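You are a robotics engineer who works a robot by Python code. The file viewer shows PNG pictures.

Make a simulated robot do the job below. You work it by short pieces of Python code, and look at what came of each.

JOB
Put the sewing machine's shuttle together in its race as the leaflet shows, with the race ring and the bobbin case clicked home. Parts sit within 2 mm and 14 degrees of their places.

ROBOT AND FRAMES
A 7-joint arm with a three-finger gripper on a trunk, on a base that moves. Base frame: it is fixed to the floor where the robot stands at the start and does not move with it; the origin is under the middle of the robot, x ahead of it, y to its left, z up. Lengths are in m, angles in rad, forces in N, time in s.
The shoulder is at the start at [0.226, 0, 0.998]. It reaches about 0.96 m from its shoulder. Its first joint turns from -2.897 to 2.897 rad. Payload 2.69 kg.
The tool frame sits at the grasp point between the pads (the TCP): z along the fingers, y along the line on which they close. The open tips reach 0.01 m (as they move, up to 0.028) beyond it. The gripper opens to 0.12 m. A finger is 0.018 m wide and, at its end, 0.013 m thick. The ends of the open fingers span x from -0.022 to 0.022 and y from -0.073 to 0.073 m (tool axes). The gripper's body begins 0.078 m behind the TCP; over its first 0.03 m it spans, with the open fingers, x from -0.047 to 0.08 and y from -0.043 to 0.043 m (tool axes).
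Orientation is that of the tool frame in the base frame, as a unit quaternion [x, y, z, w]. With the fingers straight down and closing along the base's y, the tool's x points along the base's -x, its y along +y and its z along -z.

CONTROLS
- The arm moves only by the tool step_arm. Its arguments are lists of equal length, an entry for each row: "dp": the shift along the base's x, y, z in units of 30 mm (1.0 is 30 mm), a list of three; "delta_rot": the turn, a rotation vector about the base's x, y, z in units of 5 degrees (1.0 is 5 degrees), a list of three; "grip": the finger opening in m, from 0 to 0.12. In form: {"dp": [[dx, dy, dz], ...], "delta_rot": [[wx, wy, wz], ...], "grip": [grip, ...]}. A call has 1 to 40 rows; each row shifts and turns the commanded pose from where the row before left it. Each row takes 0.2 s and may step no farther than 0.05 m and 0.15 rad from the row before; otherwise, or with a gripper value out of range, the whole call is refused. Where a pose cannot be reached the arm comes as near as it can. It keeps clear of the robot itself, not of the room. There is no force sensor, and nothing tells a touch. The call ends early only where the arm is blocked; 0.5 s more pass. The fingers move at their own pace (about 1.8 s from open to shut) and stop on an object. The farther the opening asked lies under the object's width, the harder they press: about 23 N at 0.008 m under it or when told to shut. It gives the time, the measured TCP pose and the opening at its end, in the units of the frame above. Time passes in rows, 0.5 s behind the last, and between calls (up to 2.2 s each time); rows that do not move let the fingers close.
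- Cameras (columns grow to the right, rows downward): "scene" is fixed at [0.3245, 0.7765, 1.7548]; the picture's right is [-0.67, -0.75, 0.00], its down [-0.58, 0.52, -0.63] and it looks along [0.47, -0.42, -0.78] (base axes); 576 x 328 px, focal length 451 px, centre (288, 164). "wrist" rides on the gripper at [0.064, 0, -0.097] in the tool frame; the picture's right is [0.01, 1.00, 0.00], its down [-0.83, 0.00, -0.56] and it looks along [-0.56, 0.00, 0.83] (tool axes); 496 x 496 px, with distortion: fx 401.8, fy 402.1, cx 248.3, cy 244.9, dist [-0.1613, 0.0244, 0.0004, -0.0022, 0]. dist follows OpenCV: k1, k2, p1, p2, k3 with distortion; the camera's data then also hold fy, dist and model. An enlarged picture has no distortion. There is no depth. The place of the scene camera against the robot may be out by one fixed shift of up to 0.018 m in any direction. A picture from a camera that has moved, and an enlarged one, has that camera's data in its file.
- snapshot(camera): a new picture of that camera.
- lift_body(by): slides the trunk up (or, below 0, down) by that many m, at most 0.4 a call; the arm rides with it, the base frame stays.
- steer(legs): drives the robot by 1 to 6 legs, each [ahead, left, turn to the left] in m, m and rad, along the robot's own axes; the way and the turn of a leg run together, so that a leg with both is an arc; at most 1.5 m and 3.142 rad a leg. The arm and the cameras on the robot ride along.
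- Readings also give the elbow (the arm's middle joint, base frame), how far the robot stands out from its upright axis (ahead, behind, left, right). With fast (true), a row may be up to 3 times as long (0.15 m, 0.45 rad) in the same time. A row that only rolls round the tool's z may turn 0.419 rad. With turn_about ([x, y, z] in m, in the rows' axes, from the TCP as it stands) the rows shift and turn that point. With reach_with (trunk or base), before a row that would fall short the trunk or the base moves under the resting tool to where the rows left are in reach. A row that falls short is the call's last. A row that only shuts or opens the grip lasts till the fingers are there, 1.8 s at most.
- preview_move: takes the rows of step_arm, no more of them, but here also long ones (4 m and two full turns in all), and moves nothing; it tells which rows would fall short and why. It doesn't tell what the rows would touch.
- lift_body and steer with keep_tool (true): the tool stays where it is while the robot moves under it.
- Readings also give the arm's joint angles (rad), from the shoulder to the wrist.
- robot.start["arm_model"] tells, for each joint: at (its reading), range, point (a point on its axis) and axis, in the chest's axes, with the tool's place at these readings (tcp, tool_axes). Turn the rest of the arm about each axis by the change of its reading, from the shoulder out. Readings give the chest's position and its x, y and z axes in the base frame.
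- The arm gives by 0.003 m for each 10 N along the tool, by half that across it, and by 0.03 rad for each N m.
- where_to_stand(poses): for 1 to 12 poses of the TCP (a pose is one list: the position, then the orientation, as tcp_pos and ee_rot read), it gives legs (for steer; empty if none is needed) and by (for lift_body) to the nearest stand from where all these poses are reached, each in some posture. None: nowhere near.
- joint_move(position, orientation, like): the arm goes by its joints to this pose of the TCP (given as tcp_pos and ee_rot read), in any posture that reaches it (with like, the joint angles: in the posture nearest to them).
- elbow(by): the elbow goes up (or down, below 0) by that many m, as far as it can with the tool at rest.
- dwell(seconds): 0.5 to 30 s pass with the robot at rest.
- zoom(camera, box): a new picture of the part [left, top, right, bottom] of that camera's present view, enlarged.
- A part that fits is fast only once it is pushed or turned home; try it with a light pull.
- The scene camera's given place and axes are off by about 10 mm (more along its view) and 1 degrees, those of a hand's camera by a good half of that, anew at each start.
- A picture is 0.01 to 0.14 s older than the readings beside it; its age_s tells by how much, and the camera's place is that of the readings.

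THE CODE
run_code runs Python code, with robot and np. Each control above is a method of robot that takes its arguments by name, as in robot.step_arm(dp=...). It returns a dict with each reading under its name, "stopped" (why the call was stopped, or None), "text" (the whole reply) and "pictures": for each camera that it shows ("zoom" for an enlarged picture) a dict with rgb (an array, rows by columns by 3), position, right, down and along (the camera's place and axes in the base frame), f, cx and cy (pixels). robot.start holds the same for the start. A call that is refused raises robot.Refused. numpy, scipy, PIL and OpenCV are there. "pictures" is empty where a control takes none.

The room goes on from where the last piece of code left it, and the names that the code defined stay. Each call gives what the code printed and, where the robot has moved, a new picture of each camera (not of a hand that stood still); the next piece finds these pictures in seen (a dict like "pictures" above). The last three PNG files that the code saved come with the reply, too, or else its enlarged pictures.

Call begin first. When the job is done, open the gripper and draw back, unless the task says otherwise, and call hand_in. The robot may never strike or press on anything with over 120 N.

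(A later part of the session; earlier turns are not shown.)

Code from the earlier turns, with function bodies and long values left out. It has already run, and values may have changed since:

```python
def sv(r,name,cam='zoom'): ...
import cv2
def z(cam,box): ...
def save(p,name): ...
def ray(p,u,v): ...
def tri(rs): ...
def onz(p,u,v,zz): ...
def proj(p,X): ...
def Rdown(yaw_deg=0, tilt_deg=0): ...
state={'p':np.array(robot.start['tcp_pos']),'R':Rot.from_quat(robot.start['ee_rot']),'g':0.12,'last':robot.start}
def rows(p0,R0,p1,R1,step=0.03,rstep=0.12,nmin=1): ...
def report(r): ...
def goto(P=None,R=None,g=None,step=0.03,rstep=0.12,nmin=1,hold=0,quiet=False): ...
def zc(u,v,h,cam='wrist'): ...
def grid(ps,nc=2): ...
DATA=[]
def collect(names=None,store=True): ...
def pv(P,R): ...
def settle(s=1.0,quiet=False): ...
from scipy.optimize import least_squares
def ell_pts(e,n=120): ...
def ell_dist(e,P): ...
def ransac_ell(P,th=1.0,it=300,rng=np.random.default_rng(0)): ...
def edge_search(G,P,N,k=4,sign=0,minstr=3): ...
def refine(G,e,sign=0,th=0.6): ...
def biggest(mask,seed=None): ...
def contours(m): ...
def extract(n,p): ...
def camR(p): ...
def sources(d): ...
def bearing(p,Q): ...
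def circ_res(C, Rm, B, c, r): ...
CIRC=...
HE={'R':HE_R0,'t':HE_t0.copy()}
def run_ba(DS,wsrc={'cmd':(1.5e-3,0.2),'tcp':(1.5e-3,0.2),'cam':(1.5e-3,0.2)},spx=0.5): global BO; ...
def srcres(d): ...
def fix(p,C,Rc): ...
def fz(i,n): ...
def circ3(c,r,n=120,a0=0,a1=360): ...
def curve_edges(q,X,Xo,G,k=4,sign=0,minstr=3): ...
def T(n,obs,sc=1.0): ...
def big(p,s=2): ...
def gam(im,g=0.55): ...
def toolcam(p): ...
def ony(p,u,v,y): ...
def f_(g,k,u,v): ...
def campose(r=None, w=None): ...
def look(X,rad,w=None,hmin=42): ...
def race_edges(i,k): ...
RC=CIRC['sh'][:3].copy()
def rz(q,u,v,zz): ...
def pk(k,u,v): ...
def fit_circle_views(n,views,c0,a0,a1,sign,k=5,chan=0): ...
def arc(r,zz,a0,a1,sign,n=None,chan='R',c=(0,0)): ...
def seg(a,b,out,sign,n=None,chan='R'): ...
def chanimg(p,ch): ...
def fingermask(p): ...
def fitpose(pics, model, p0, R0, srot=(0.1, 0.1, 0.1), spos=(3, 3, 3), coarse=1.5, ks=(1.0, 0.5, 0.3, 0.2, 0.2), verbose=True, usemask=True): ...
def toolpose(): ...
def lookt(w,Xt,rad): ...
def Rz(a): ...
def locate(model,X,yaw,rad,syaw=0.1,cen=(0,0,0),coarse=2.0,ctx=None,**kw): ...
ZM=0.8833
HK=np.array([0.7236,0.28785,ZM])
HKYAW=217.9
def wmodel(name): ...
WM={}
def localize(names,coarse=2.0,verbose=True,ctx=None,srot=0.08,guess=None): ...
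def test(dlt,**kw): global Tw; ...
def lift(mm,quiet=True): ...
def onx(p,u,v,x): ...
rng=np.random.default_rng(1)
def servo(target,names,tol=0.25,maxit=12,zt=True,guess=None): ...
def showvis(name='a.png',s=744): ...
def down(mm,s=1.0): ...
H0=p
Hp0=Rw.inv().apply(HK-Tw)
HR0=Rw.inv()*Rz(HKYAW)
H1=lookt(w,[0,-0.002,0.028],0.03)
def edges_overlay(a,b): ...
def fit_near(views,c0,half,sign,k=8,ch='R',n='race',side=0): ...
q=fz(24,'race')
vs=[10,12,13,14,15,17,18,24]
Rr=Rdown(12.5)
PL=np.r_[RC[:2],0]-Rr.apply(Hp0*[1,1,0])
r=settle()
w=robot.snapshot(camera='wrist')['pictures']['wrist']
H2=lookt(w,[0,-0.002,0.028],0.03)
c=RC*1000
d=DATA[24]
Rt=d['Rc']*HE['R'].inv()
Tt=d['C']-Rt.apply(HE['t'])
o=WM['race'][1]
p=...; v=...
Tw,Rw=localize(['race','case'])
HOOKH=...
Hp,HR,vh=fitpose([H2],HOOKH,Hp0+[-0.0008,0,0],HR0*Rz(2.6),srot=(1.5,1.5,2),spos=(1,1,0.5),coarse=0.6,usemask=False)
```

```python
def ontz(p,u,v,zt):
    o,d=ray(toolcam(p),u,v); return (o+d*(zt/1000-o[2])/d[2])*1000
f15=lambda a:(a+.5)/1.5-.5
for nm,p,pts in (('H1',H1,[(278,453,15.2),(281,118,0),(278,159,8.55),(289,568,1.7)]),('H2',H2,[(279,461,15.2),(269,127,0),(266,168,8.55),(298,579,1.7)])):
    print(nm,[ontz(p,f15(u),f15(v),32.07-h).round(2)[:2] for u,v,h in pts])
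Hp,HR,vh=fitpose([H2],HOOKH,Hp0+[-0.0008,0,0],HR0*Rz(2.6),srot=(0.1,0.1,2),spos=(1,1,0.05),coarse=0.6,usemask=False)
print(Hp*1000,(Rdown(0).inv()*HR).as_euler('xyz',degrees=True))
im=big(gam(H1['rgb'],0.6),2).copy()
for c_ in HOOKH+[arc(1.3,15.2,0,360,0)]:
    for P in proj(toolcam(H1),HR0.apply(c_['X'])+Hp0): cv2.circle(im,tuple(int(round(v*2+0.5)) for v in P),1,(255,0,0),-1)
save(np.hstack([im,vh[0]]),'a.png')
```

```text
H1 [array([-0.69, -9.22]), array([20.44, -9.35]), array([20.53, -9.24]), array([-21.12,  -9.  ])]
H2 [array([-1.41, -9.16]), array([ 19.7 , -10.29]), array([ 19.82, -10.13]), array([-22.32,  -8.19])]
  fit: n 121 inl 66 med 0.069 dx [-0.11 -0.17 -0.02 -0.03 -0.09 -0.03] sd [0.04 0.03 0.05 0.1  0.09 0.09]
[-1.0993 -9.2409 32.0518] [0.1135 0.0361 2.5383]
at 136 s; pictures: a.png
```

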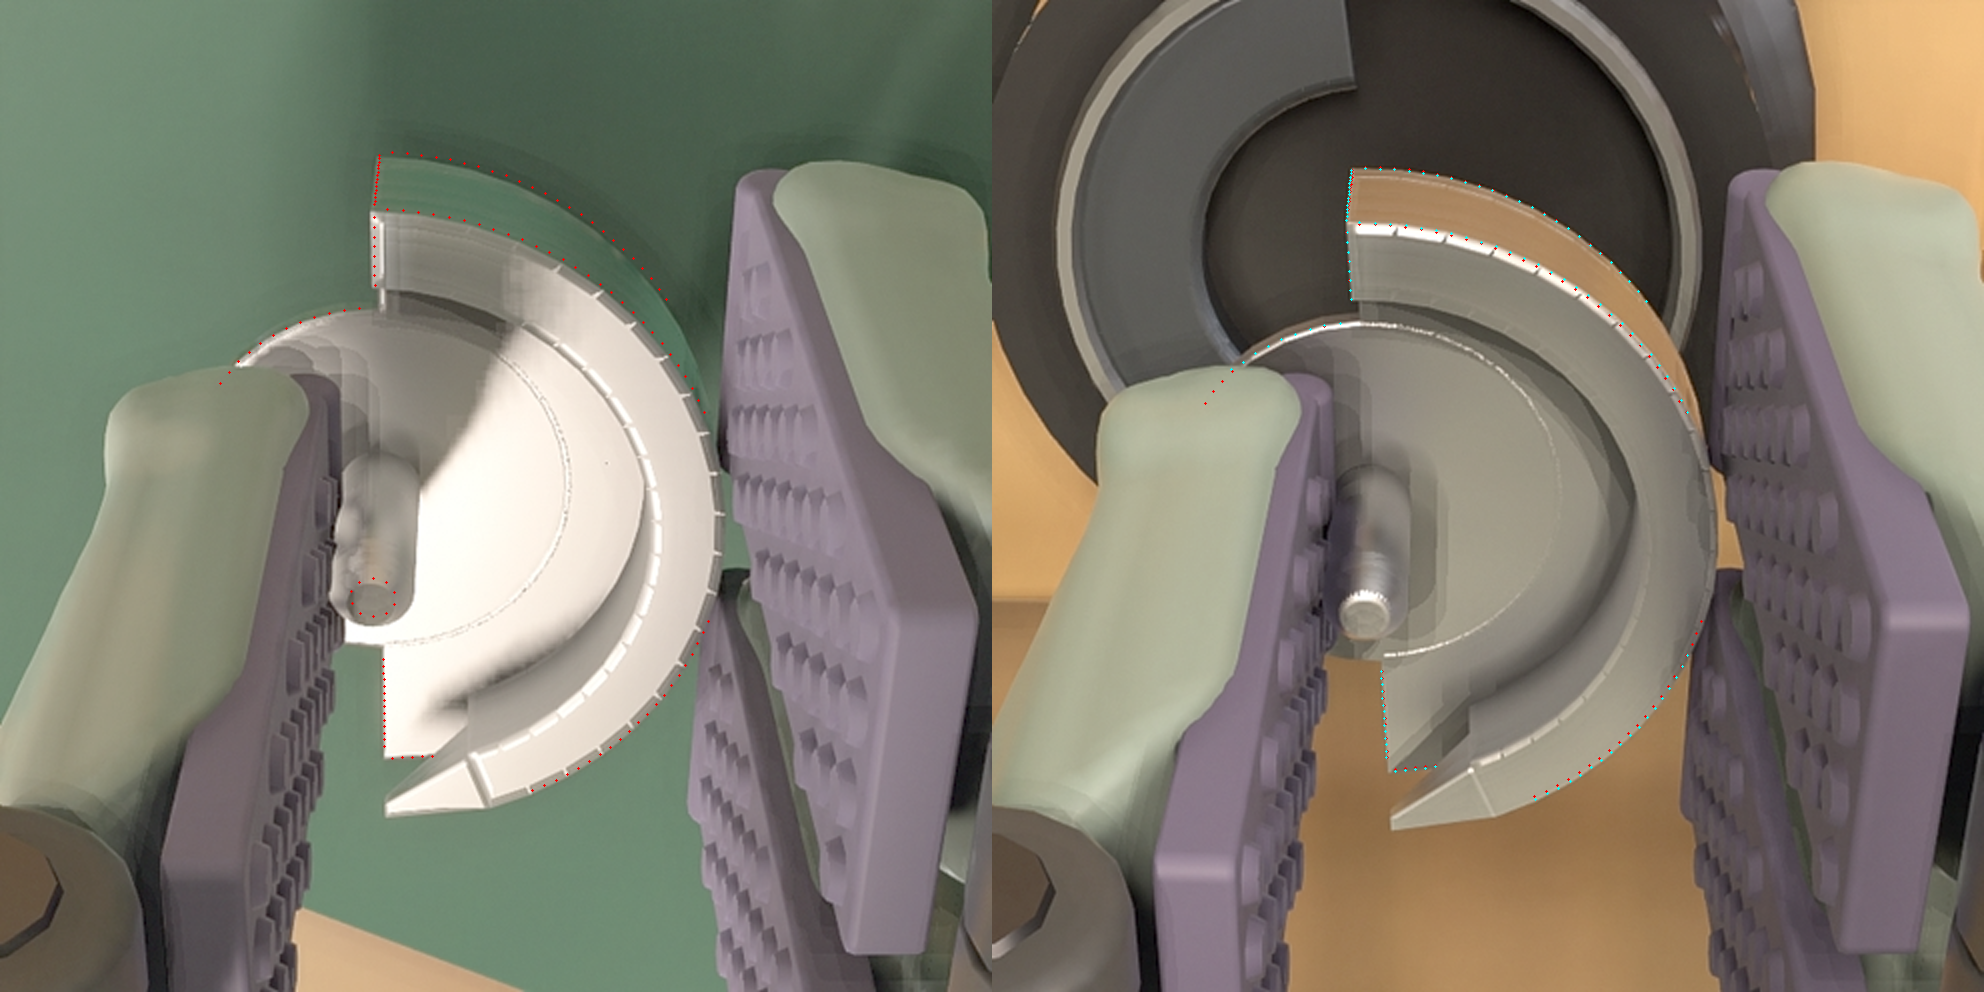

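```python
HOOKH[0]=arc(21.0,0.3,125,178,-1,chan='R')
def hook_in_hand(w):
    global Hp,HR,HV,HPIC
    HPIC=lookt(w,[0,-0.002,0.028],0.03)
    Hp,HR,vh=fitpose([HPIC],HOOKH,np.r_[Hp[:2],0.03195],Rdown(0)*Rz((Rdown(0).inv()*HR).as_euler('xyz',degrees=True)[2]),srot=(0.5,0.5,2),spos=(1,1,0.1),coarse=0.6,usemask=False,verbose=False); HV=vh[0]
    return Hp,HR
def place_servo(inhand,ztarget,names,yawt=12.5,tol=0.2,maxit=10,ytol=1.0,target=None):
    target=RC[:2] if target is None else target
    for it in range(maxit):
        ctx=toolpose(); Tw,Rw=localize(names,verbose=False,ctx=ctx); p,R=inhand(ctx[2])
        X=Tw+Rw.apply(p); eul=(Rw*R).as_euler('xyz',degrees=True); e=(np.r_[target,ztarget]-X)*1000
        print(it,'err',e.round(2),'part rot',eul.round(2),'in hand',(p*1000).round(2),'t',state['last']['clock'])
        dy=0 if yawt is None else yawt-eul[2]
        if (np.hypot(e[0],e[1])<tol and abs(dy)<ytol and abs(e[2])<2) or it==maxit-1: break
        new=state['p']+e/1000*(1.0 if it<1 else 0.75); Rn=state['R']
        if it>0 and abs(e[2])<1.5: new[2]=state['p'][2]
        if abs(dy)>=ytol: Rn=Rz(dy)*Rn; new=new+(Rw.apply(p)-Rz(dy).apply(Rw.apply(p)))
        goto(new,Rn,quiet=True,hold=1,step=0.008)
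    return X,Tw,Rw
X,Tw,Rw=place_servo(hook_in_hand,0.9485,['race'],maxit=6)
save(np.hstack([state['vis'][0],HV]),'a.png')
```

```text
0 err [ -3.12  -1.33 -22.34] part rot [-0.52 -0.65 14.9 ] in hand [-1.07 -9.25 31.87] t 136.3
1 err [ 0.13 -0.61  0.98] part rot [-0.23 -0.75 13.01] in hand [-1.14 -9.05 31.92] t 137.2
2 err [ 0.08 -0.71  0.67] part rot [-0.21 -0.73 13.02] in hand [-1.13 -9.04 31.92] t 137.7
3 err [-0.66 -0.15  0.54] part rot [-0.19 -0.72 13.07] in hand [-1.14 -9.04 31.92] t 138.2
4 err [-0.07  0.73  0.81] part rot [-0.15 -0.69 13.18] in hand [-1.14 -9.04 31.92] t 138.7
5 err [ 0.59  0.12 -0.11] part rot [-0.19 -0.71 13.08] in hand [-1.14 -9.05 31.92] t 139.2
at 139 s; pictures: scene, wrist, a.png
```

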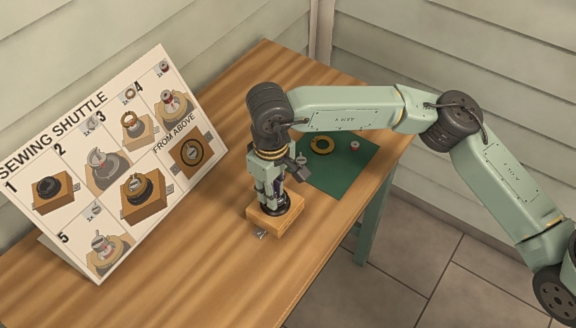

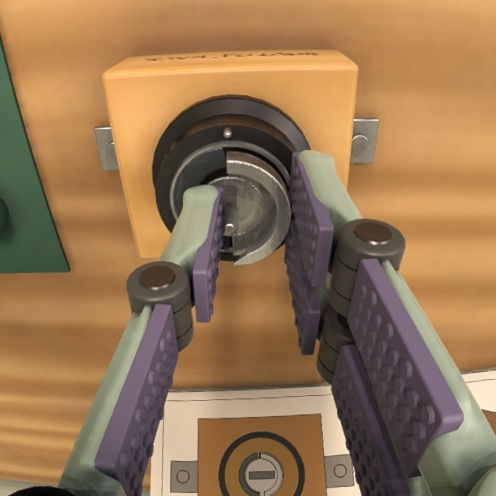

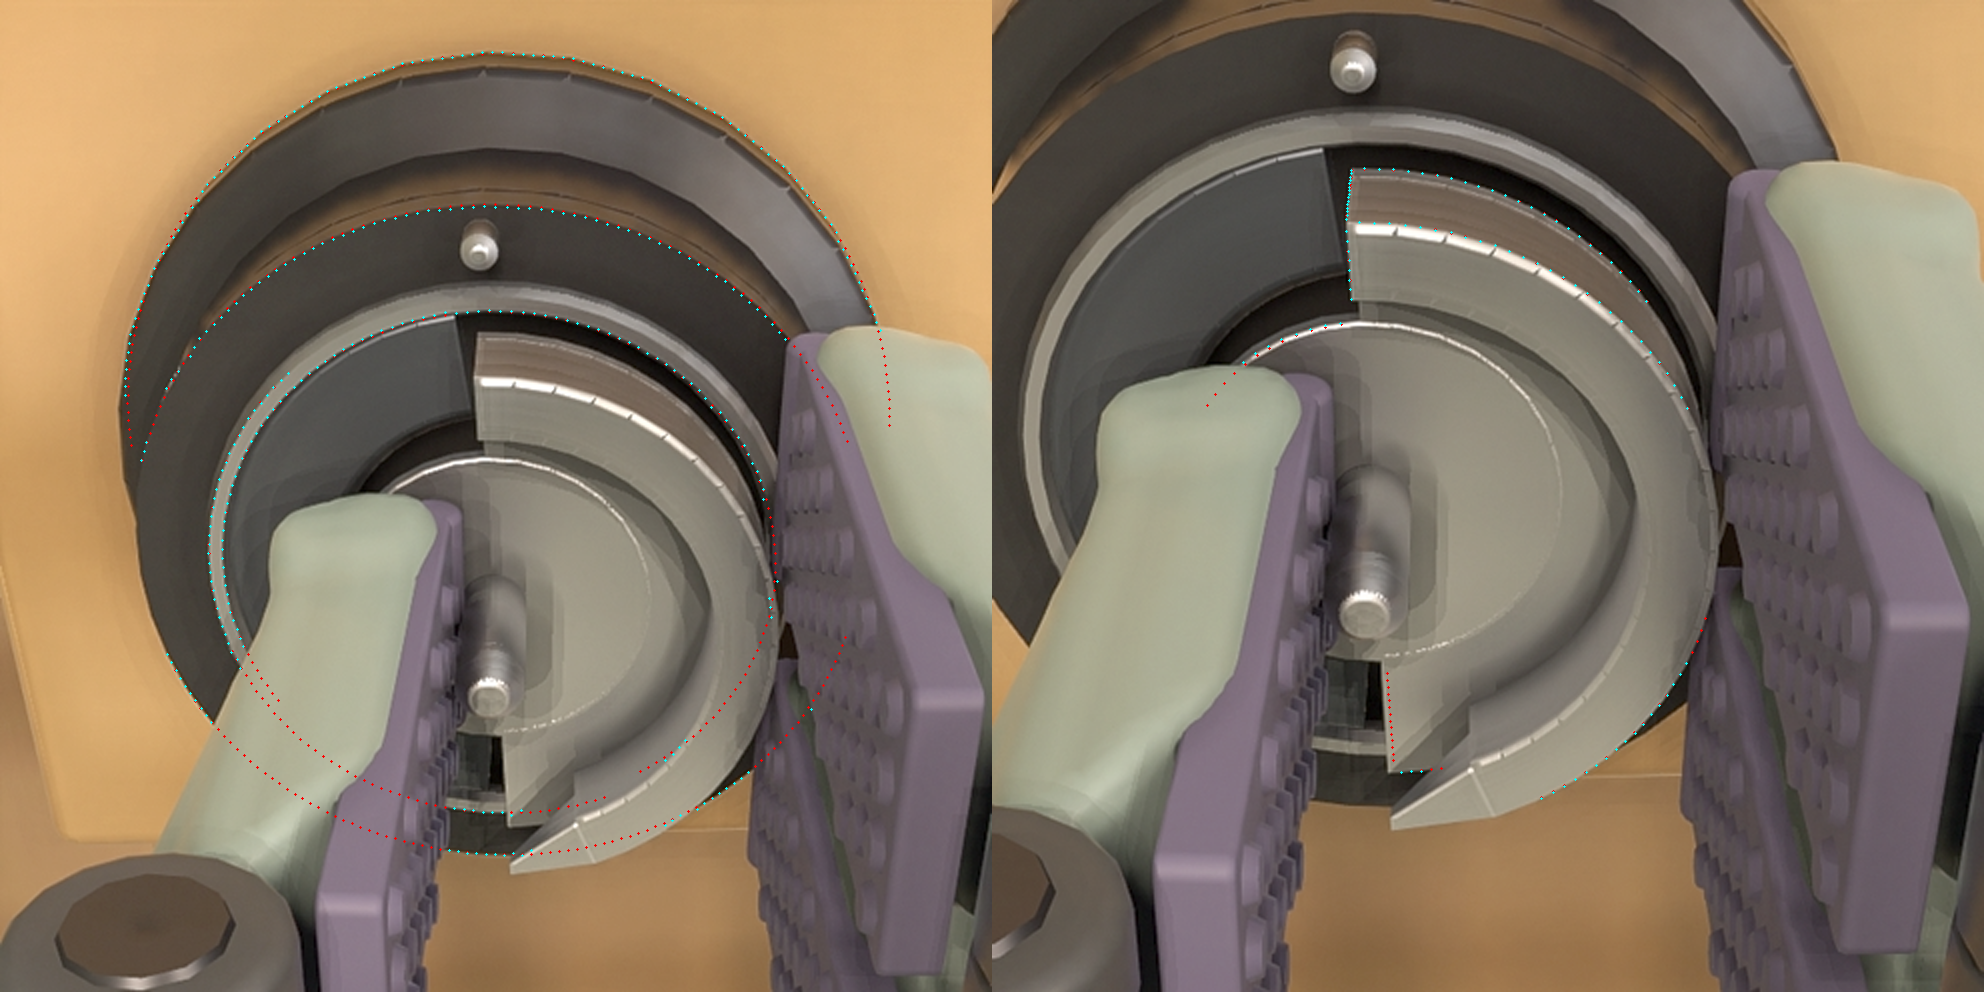

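```python
def fine(p_in,R_in,target,names,tol=0.2,maxit=30,zfree=1.5):
    target=np.array(target,float); offs=[]
    for it in range(maxit):
        Tw,Rw=localize(names,verbose=False); X=Tw+Rw.apply(p_in); e=(target-X)*1000; offs.append(X-state['p'])
        print(it,e.round(2),end='; ')
        if (np.hypot(e[0],e[1])<tol and abs(e[2])<zfree) or it==maxit-1: break
        wts=0.65**np.arange(len(offs))[::-1]
        new=target-np.average(offs,0,wts)+np.r_[rng.normal(0,0.00008,2),rng.normal(0,0.0002)]
        goto(new,quiet=True,hold=1,step=0.008)
    print('\npart at',(X*1000).round(2),'rot',(Rw*R_in).as_euler('xyz',degrees=True).round(2),'clock',state['last']['clock'])
    return X,Tw,Rw
Hp=np.array([-0.00115,-0.00924,0.0320]); HR=Rdown(0)*Rz(2.6)
tgt=np.r_[RC[:2],0.948]+Rz(12.5).apply([0,-0.0002,0])
X,Tw,Rw=fine(Hp,HR,tgt,['race'],maxit=20)
w=robot.snapshot(camera='wrist')['pictures']['wrist']; H3=lookt(w,[0,-0.002,0.028],0.03)
save(np.hstack([big(H3,1.5),big(edges_overlay(H2,H3),1.5)]),'a.png')
```

```text
0 [ 0.58  0.12 -0.54]; 1 [0.02 0.64 0.46]; 2 [ 0.72  0.01 -0.38]; 3 [-0.86  0.06 -0.47]; 4 [-0.37  0.26 -0.22]; 5 [-0.7  -0.04  0.43]; 6 [-0.75  0.07 -0.53]; 7 [ 0.82 -0.11 -0.42]; 8 [ 0.03 -0.7  -0.51]; 9 [ 0.74  0.   -0.37]; 10 [ 0.66 -0.   -0.3 ]; 11 [ 0.66  0.02 -0.32]; 12 [0.01 0.61 0.68]; 13 [-0.18  0.73 -0.1 ]; 14 [-0.16  0.69 -0.11]; 15 [-0.16  0.71 -0.1 ]; 16 [-0.09 -0.7   0.08]; 17 [-0.08 -0.7  -0.02]; 18 [-0.06 -0.11  0.04]; 
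part at [738.18 444.42 947.96] rot [-0.08 -0.22 12.51] clock 149.1
at 149 s; pictures: scene, wrist, a.png
```

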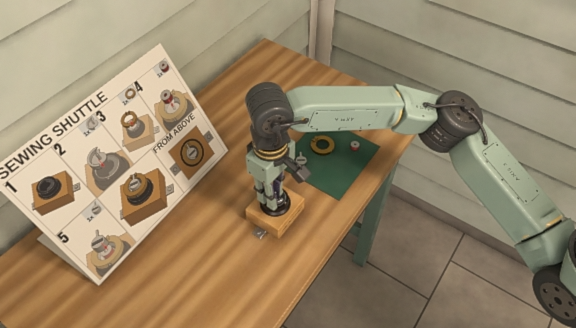

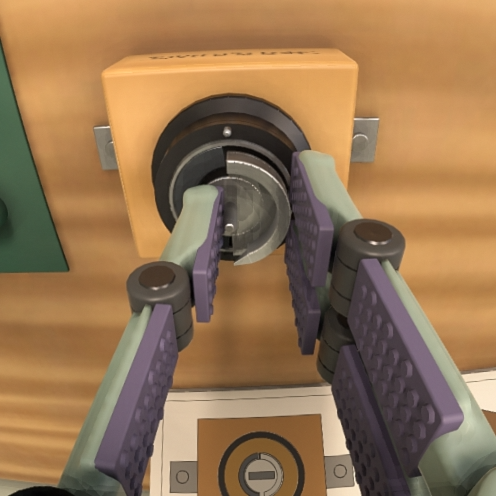

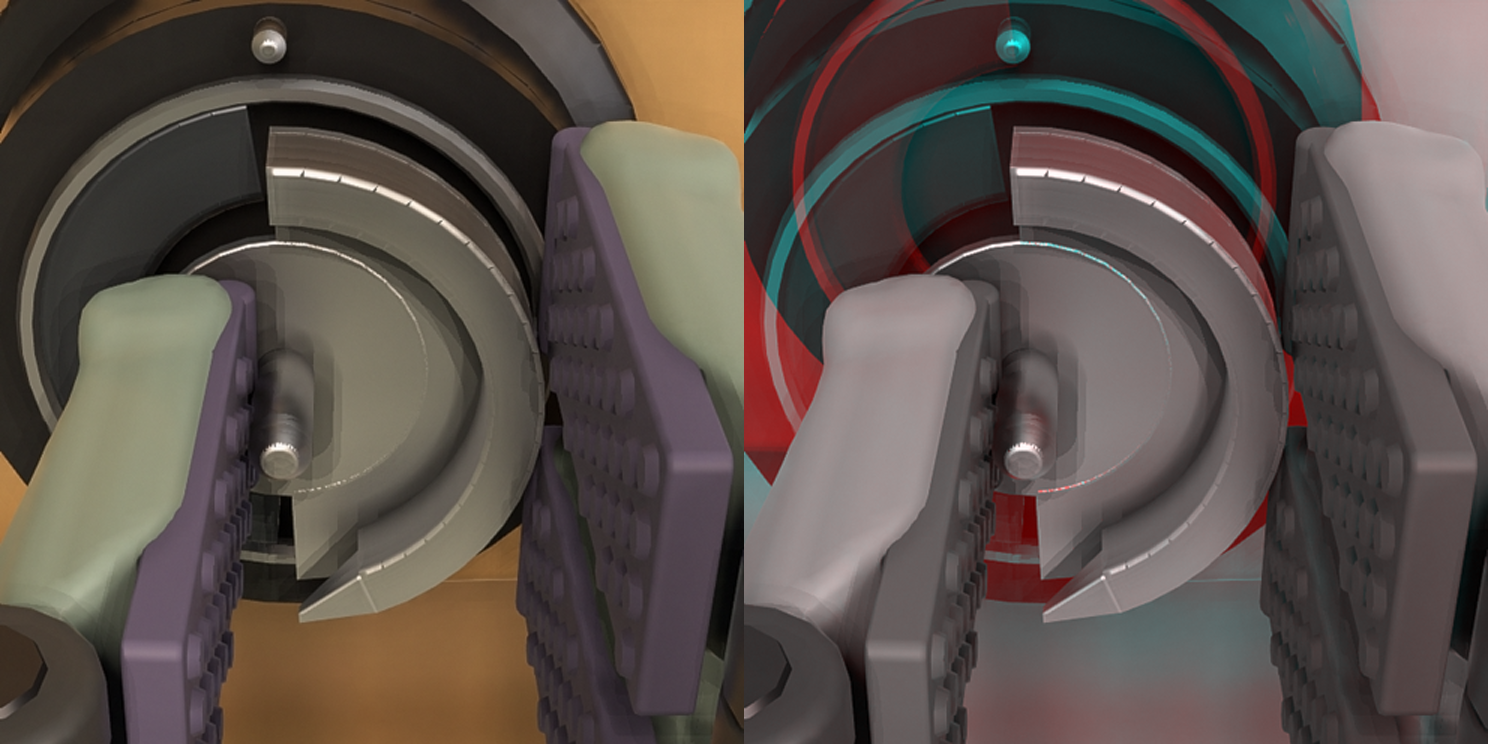

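```python
ims=[]
def partpos(p_in,names=['race']):
    Tw,Rw=localize(names,verbose=False); X=Tw+Rw.apply(p_in); print('part',(X*1000).round(2),'off centre',((X-RC)[:2]*1000).round(2),'tool rot',np.degrees((Rw*state['R'].inv()).as_rotvec()).round(2),'grip',state['last']['grip_width']); return X
for mm in (2.5,2.0):
    down(mm,0.6); X=partpos(Hp)
    w=robot.snapshot(camera='wrist')['pictures']['wrist']; Hn=lookt(w,[0,-0.002,0.028],0.03); ims+=[big(Hn,1.5),big(edges_overlay(H3,Hn),1.5)]
save(grid(ims),'a.png')
```

```text
part [738.23 444.39 945.81] off centre [ 0.16 -0.12] tool rot [-0.09 -0.27 -0.19] grip 0.023
part [738.15 444.41 943.69] off centre [ 0.08 -0.09] tool rot [-0.1  -0.3  -0.19] grip 0.023
at 151 s; pictures: scene, wrist, a.png
```

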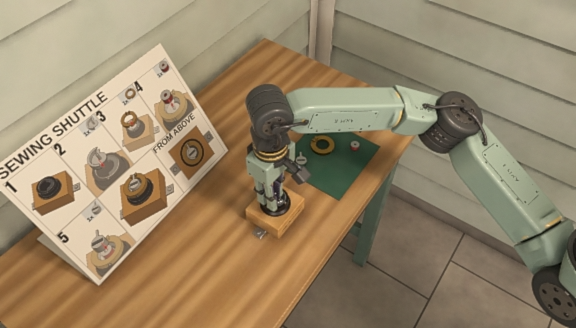

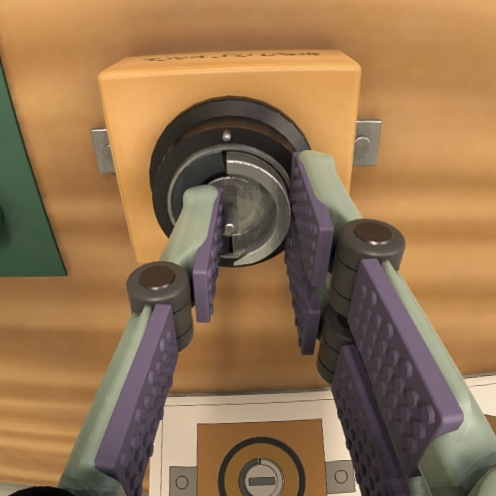

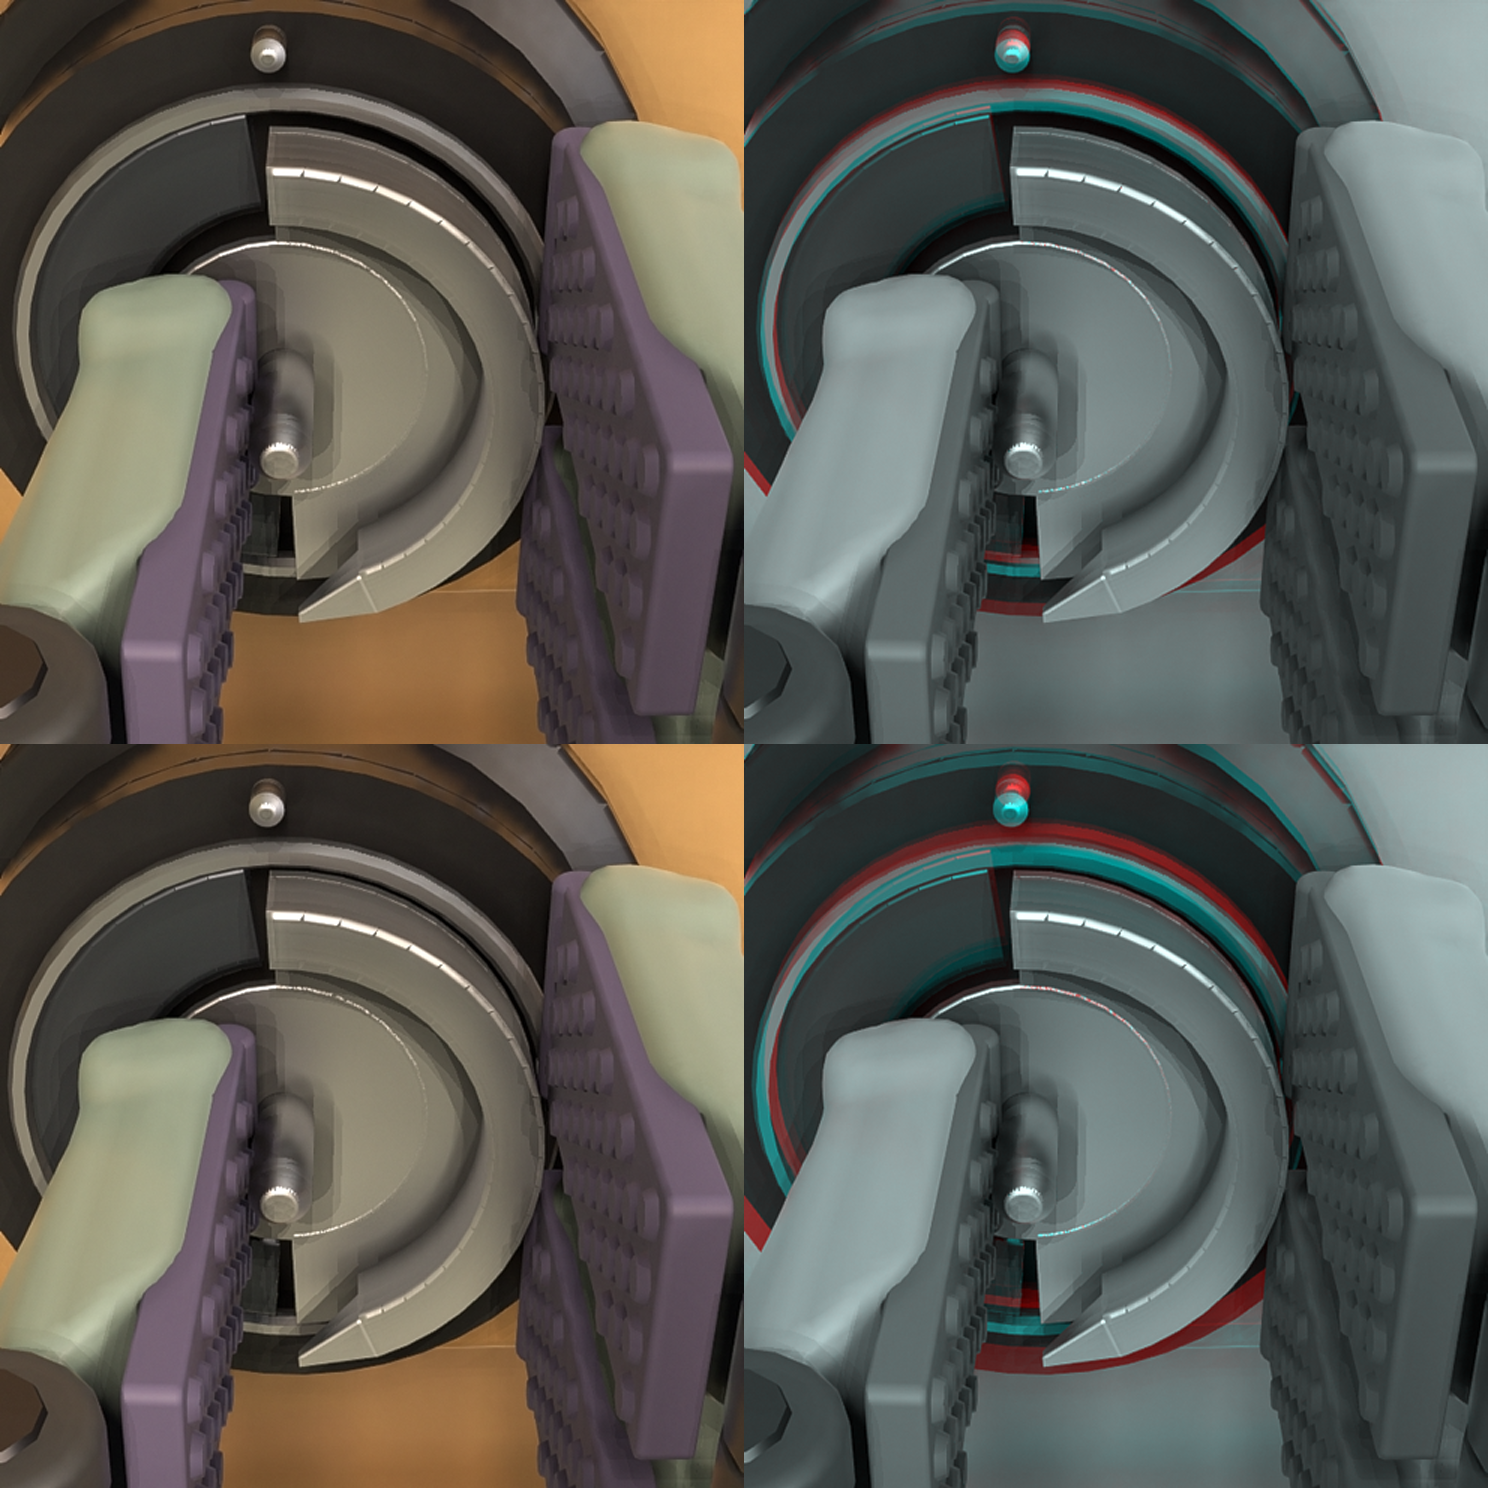

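```python
down(2.6,0.6); X=partpos(Hp)
w=robot.snapshot(camera='wrist')['pictures']['wrist']; Hn=lookt(w,[0,-0.002,0.028],0.03); ims=[big(Hn,1.5),big(edges_overlay(H3,Hn),1.5)]
goto(g=0.029,hold=2); settle(0.5,True)
w=robot.snapshot(camera='wrist')['pictures']['wrist']; Hm=lookt(w,[0,-0.002,0.028],0.03); ims+=[big(Hm,1.5),big(edges_overlay(Hn,Hm),1.5)]
save(grid(ims),'a.png')
```

```text
part [738.2  444.41 941.06] off centre [ 0.12 -0.09] tool rot [-0.14 -0.25 -0.23] grip 0.023
tcp [0.7356 0.4525 0.973 ] err mm [ 2.2308  0.065  -1.2951] roterr deg [-0.09 -0.24 -0.23] grip 0.0294 stopped None
at 154 s; pictures: scene, wrist, a.png
```

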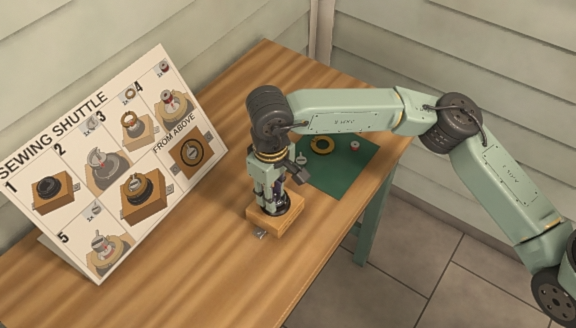

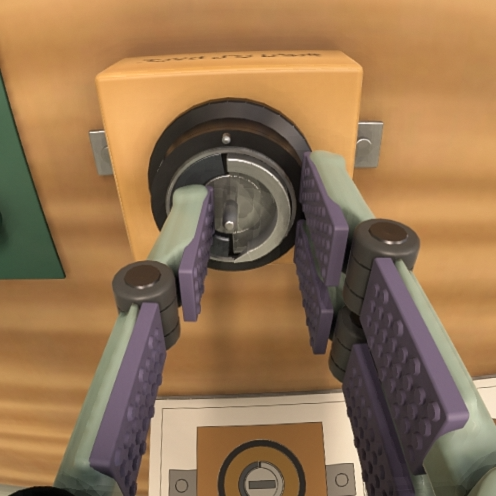

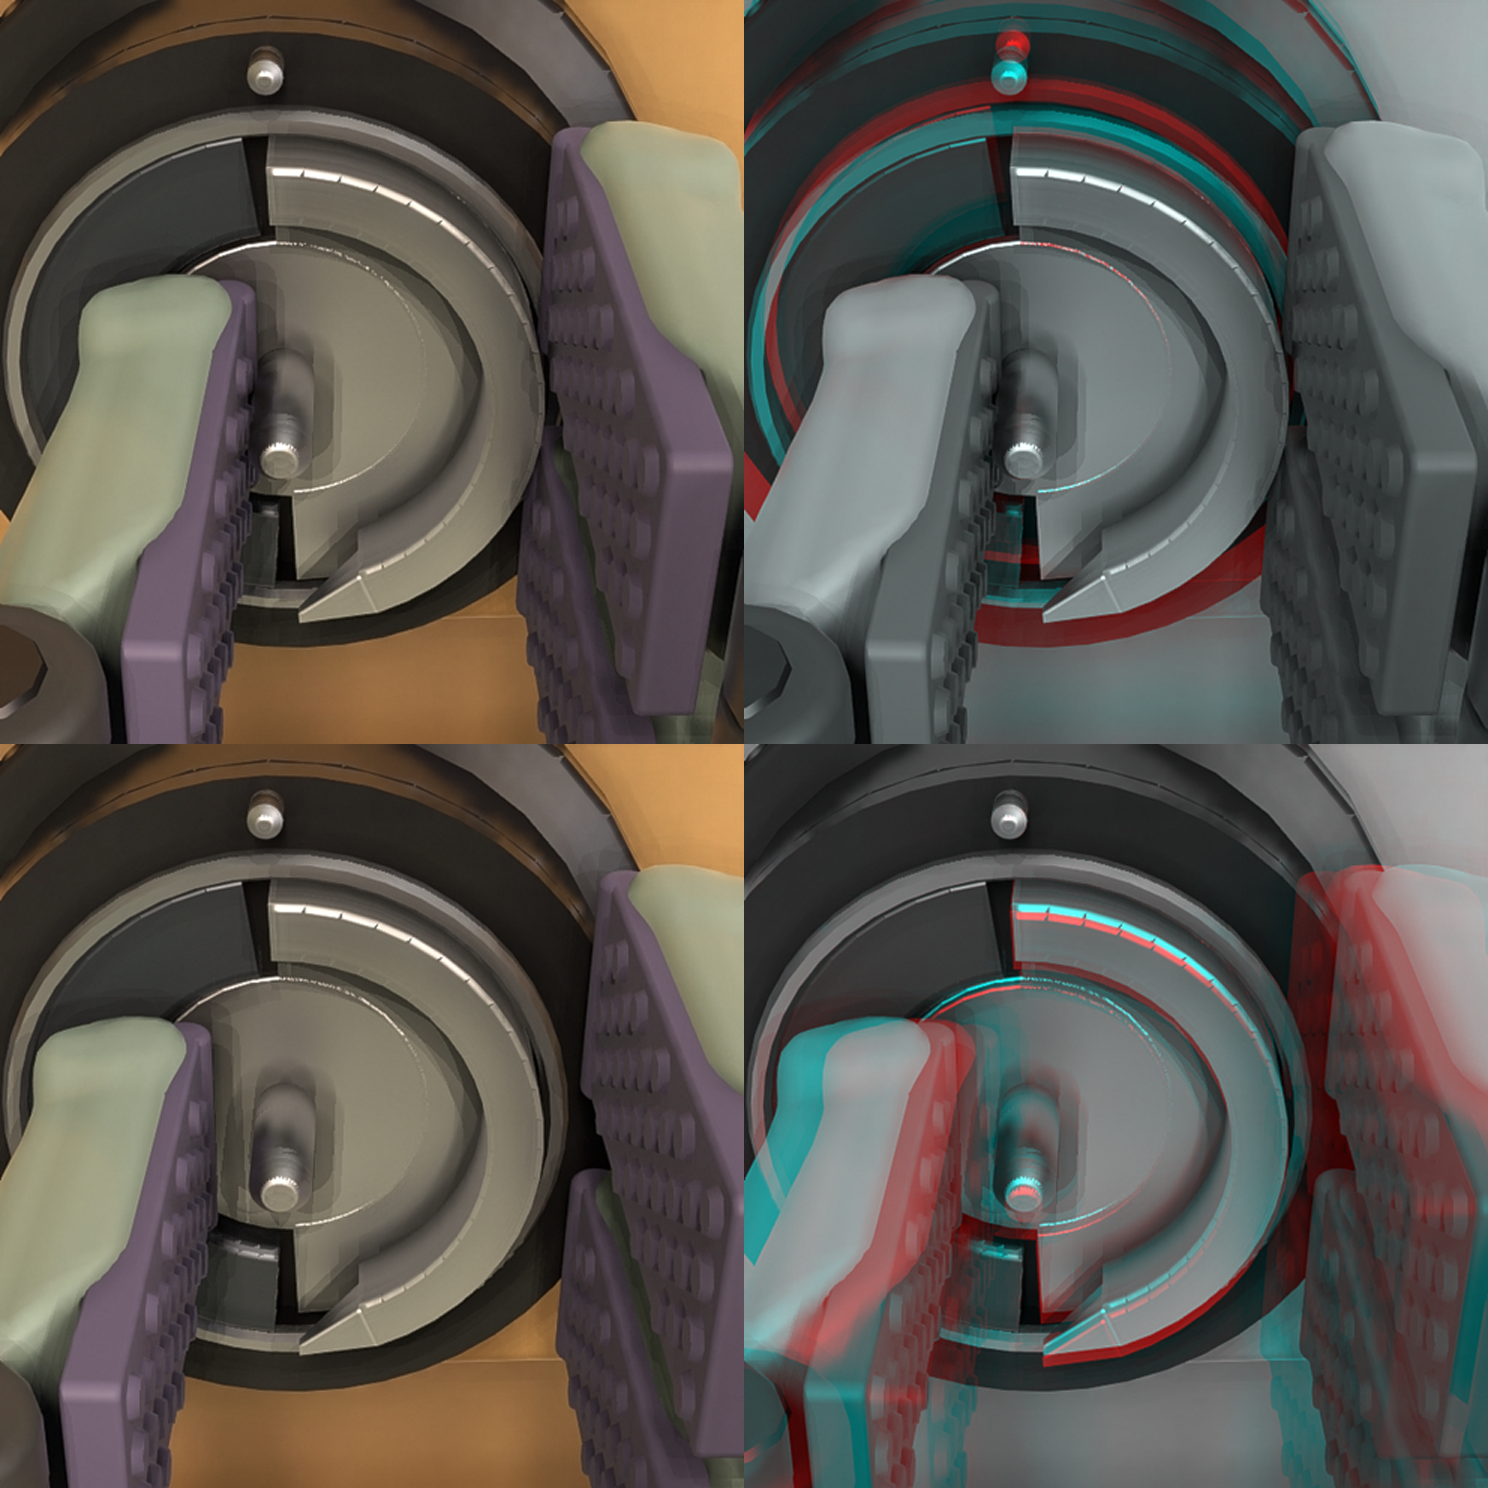

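```python
down(-25,0.6); print(state['last']['trunk travel left (down, up)'])
goto(g=0.07,hold=2,quiet=True); settle(0.5,True)
VIEWS=[]
def view(names,X,rad):
    ctx=toolpose(); Tw,Rw=localize(names,ctx=ctx); C=Tw+Rw.apply(HE['t']); Rc=Rw*HE['R']
    p=lookt(ctx[2],Rw.inv().apply(np.array(X)-Tw),rad); return fix(p,C,Rc)
VIEWS.append(view(['race'],RC+[0,0,0.004],0.028))
goto((0.748,0.475,1.005),Rdown(-70),quiet=True); settle(0.5,True)
WM['race2']=([arc(28.92,c[2],-70-75,-70+75,1,c=c[:2]),arc(28.92,c[2],110-70,110+70,1,chan='RB',c=c[:2]),arc(33.96,920.6,110-80,110+80,1,c=c[:2])],RC-[0,0,0.008],0.040)
VIEWS.append(view(['race2','case','ring'],RC+[0,0,0.004],0.028))
save(grid([big(v,2) for v in VIEWS]),'a.png')
```

```text
[-0.596, 0.018]
  fit: n 490 inl 336 med 0.038 dx [-0.26 -0.09 -0.08 -0.02 -0.01 -0.  ] sd [0.02 0.01 0.05 0.06 0.05 0.08]
  vis [735.34 453.16 997.72] -cmd [ 1.97  0.73 -1.57] -read [-0.27  0.02 -0.08] rot-cmd [-0.11 -0.21 -0.26]
  fit: n 831 inl 737 med 0.012 dx [ 0.32  0.28  0.81 -0.06  0.03 -0.03] sd [0.04 0.02 0.07 0.02 0.04 0.01]
  vis [ 751.28  475.93 1004.59] -cmd [ 3.28  0.93 -0.41] -read [-0.21 -0.46  0.85] rot-cmd [-0.08  0.   -0.06]
at 161 s; pictures: scene, wrist, a.png
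```

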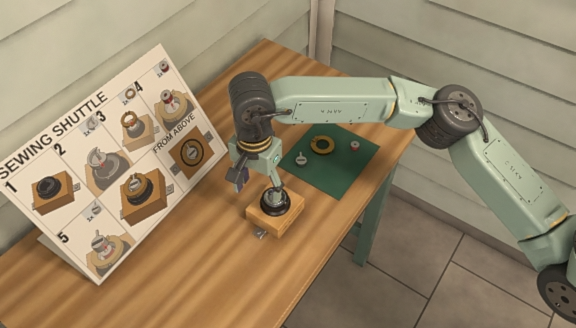

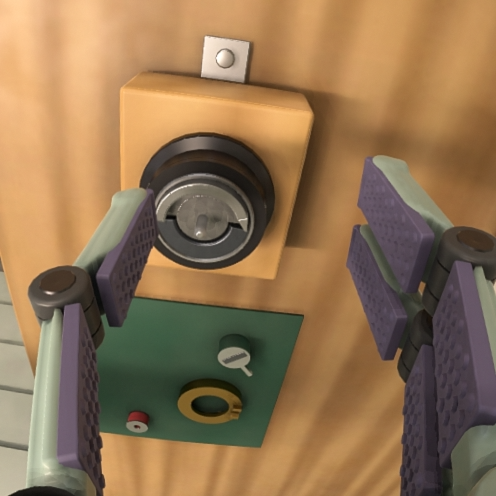

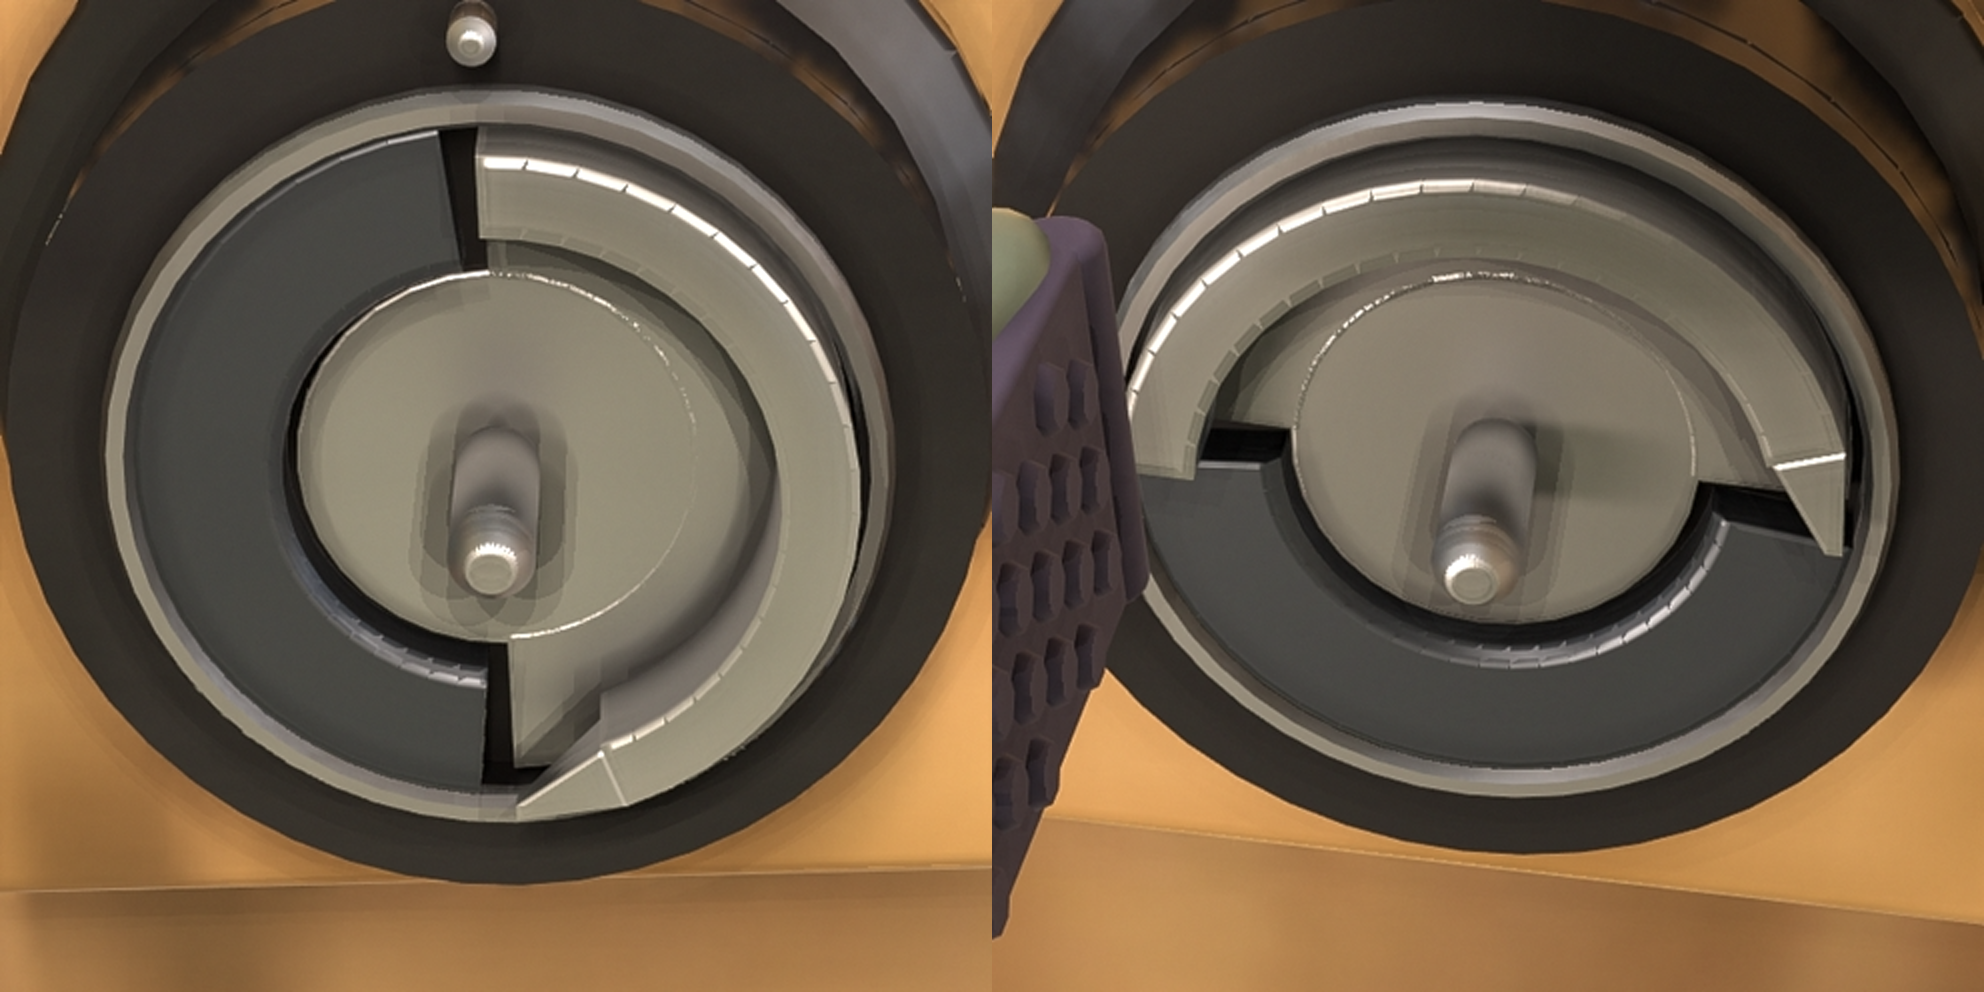

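```python
h=lambda a:(a+.5)/2-.5
for nm,a,b in (('post',(489,571),(1469-992,580)),('beak root',(627,805),(1845-992,455)),('beak tip',(517,820),(1841-992,556))):
    X,e=tri([ray(VIEWS[0],h(a[0]),h(a[1])),ray(VIEWS[1],h(b[0]),h(b[1]))]); print(nm,X*1000,(X-RC)*1000,np.array(e)*1000)
POST=tri([ray(VIEWS[0],h(489),h(571)),ray(VIEWS[1],h(477),h(580))])[0]
cR=CIRC['ring']
L=[]
for a,b in (((405,539),(1175-744,280)),((507,543),(1226-744,378))): pass
q=fz(8,'ring')
for zz in (0.8966,0.8976,0.8986):
    P=[onz(q,f15(u),f15(v),zz)[:2]-cR[:2] for u,v in ((393,489),(417,489),(417,540),(393,539),(496,491),(519,491),(519,543),(496,542))]
    m=np.mean(P,0); a=np.degrees(np.arctan2(m[1],m[0])); print(zz,a,[ (Rz(-a).apply(np.r_[p_,0])[:2]*1000).round(1) for p_ in P])
P=[onz(q,f15(u),f15(v),cR[2])[:2]-cR[:2] for u,v in ((398,470),(436,471),(482,473),(520,474))]; m=np.mean(P,0); a=np.degrees(np.arctan2(m[1],m[0])); print('lug feet',a,[ (Rz(-a).apply(np.r_[p_,0])[:2]*1000).round(1) for p_ in P])
cC=CIRC['case']
for i,pts in ((8,((199,1262-744),(224,1286-744),(326,1171-744),(351,1200-744))),(22,((1308-744,993-744),(1300-744,1034-744),(1162-744,964-744),(1154-744,1005-744)))):
    q=fz(i,'case'); P=[onz(q,f15(u),f15(v),cC[2])[:2]-cC[:2] for u,v in pts]; m=np.mean(P[:2],0); a=np.degrees(np.arctan2(m[1],m[0])); print('case finger',a,[ (Rz(-a).apply(np.r_[p_,0])[:2]*1000).round(1) for p_ in P])
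goto((0.76,0.40,1.02),Rdown(-40),quiet=True)
goto((cR[0]-0.003,cR[1],0.99),Rdown(7.3),g=0.068,quiet=True)
goto((cR[0]-0.003,cR[1],0.94),hold=1); settle(0.5,True)
Tw,Rw=localize(['ring','case']); showvis()
```

```text
post [737.6787 444.4292 955.8838] [-0.3924 -0.0746 12.9557] [0.1113 0.1113]
beak root [755.5064 455.6158 949.0135] [17.4352 11.112   6.0854] [0.0703 0.0703]
beak tip [757.7406 449.2026 949.0374] [19.6694  4.6988  6.1093] [0.0106 0.0106]
0.8966 8.743094144012874 [array([20.4, -7.9]), array([20.3, -4.9]), array([27.8, -5. ]), array([27.8, -8.1]), array([20.2,  5. ]), array([20.1,  7.9]), array([27.8,  7.9]), array([27.8,  5. ])]
0.8976 9.082085113631686 [array([19.7, -7.8]), array([19.6, -4.8]), array([27.1, -5. ]), array([27., -8.]), array([19.6,  5. ]), array([19.5,  7.9]), array([27.2,  7.9]), array([27.1,  5. ])]
0.8986 9.441734918716731 [array([19. , -7.8]), array([18.9, -4.8]), array([26.4, -5. ]), array([26.3, -8. ]), array([19.,  5.]), array([18.9,  7.9]), array([26.5,  7.8]), array([26.4,  4.9])]
lug feet 8.362509178662984 [array([20.3, -7.8]), array([20.3, -2.9]), array([20.3,  2.9]), array([20.3,  7.8])]
case finger -39.157662271554756 [array([25.8, -1.6]), array([25.7,  1.6]), array([12.4, -1.8]), array([12.5,  1.7])]
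case finger -39.19932787571566 [array([25.9,  1.7]), array([26. , -1.7]), array([12.5,  1.6]), array([12.4, -1.7])]
tcp [0.8019 0.2313 0.939 ] err mm [ 0.1649  0.8236 -1.    ] roterr deg [ 0.02 -0.34 -0.42] grip 0.0675 stopped None
  fit: n 385 inl 383 med 0.015 dx [-0.42 -0.41 -0.25 -0.05 -0.02 -0.03] sd [0.03 0.01 0.06 0.05 0.06 0.03]
  vis [801.82 230.99 938.83] -cmd [ 0.08  0.51 -1.17] -read [-0.45  0.32 -0.25] rot-cmd [ 0.13 -0.28 -0.41]
at 166 s; pictures: scene, wrist, a.png
```

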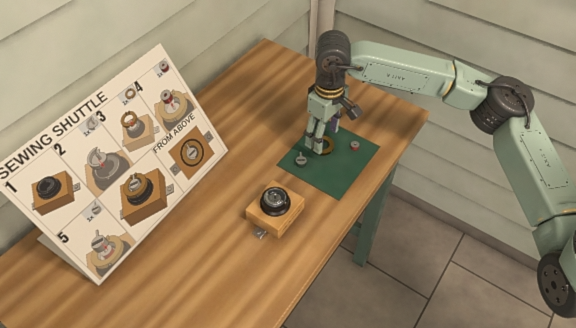

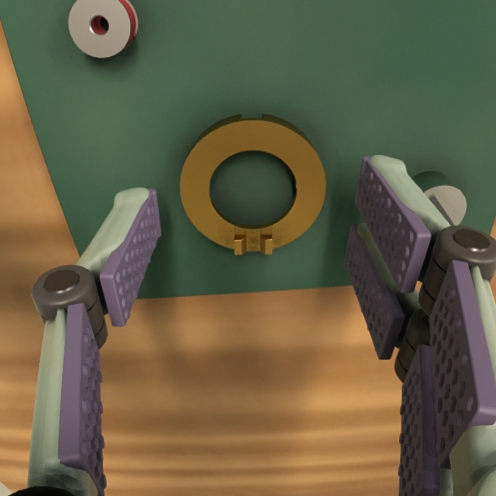

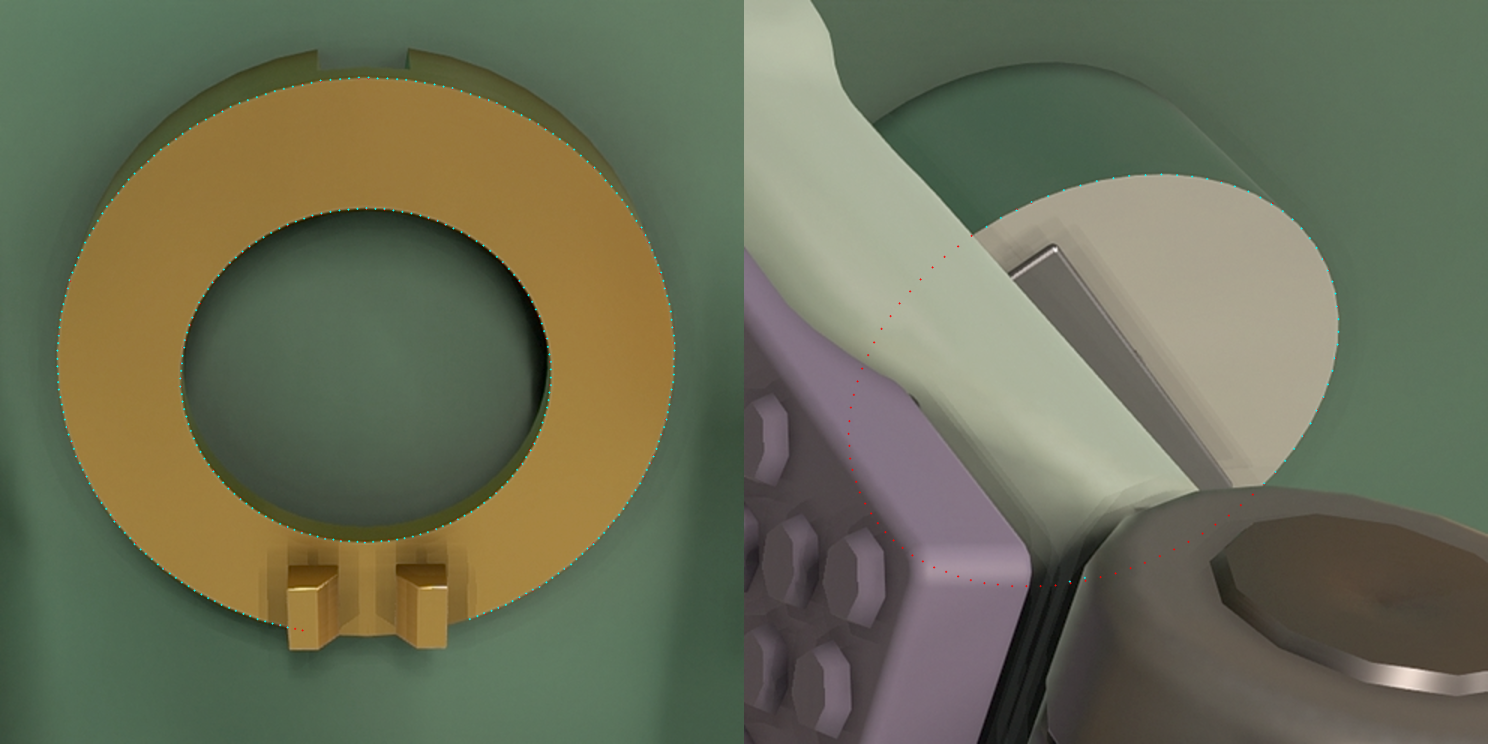

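```python
q=fix(state['pics'][0],Tw+Rw.apply(HE['t']),Rw*HE['R'])
P=[onz(q,f15(u),f15(v),cR[2])[:2]-cR[:2] for u,v in ((288,566),(337,566),(396,565),(445,564))]; m=np.mean(P,0); print(np.degrees(np.arctan2(m[1],m[0])))
P=[onz(q,f15(u),f15(v),ZM)[:2]-cR[:2] for u,v in ((317,50),(409,49))]; m=np.mean(P,0); print(np.degrees(np.arctan2(m[1],m[0])),np.linalg.norm(P[0]-P[1]),np.linalg.norm(P[0]))
goto(R=Rdown(8.6),quiet=True)
X,Tw,Rw=fine(np.zeros(3),Rdown(0),[cR[0],cR[1],0.930],['ring'],tol=0.45,maxit=10)
down(Tw[2]*1000-912.9); Tw,Rw=localize(['ring']); print((Tw-cR[:3])*1000); showvis()
```

```text
8.504633245395226
-171.65549993950944 0.008217275111608432 0.028928146409871392
0 [ 2.25 -1.29 -8.9 ]; 1 [-2.36  0.24 -0.17]; 2 [-0.07 -0.4  -0.35]; 
part at [804.81 230.87 930.35] rot [ 0.17 -0.32  8.43] clock 167.8
  fit: n 339 inl 338 med 0.015 dx [ 0.54  0.08  0.18 -0.   -0.01 -0.  ] sd [0.03 0.01 0.06 0.06 0.06 0.08]
  vis [804.78 231.03 913.35] -cmd [ 2.19  1.85 -0.25] -read [ 0.55 -0.01  0.19] rot-cmd [ 0.15 -0.25 -0.17]
[ 0.0441  0.5503 20.7799]
at 170 s; pictures: scene, wrist, a.png
```

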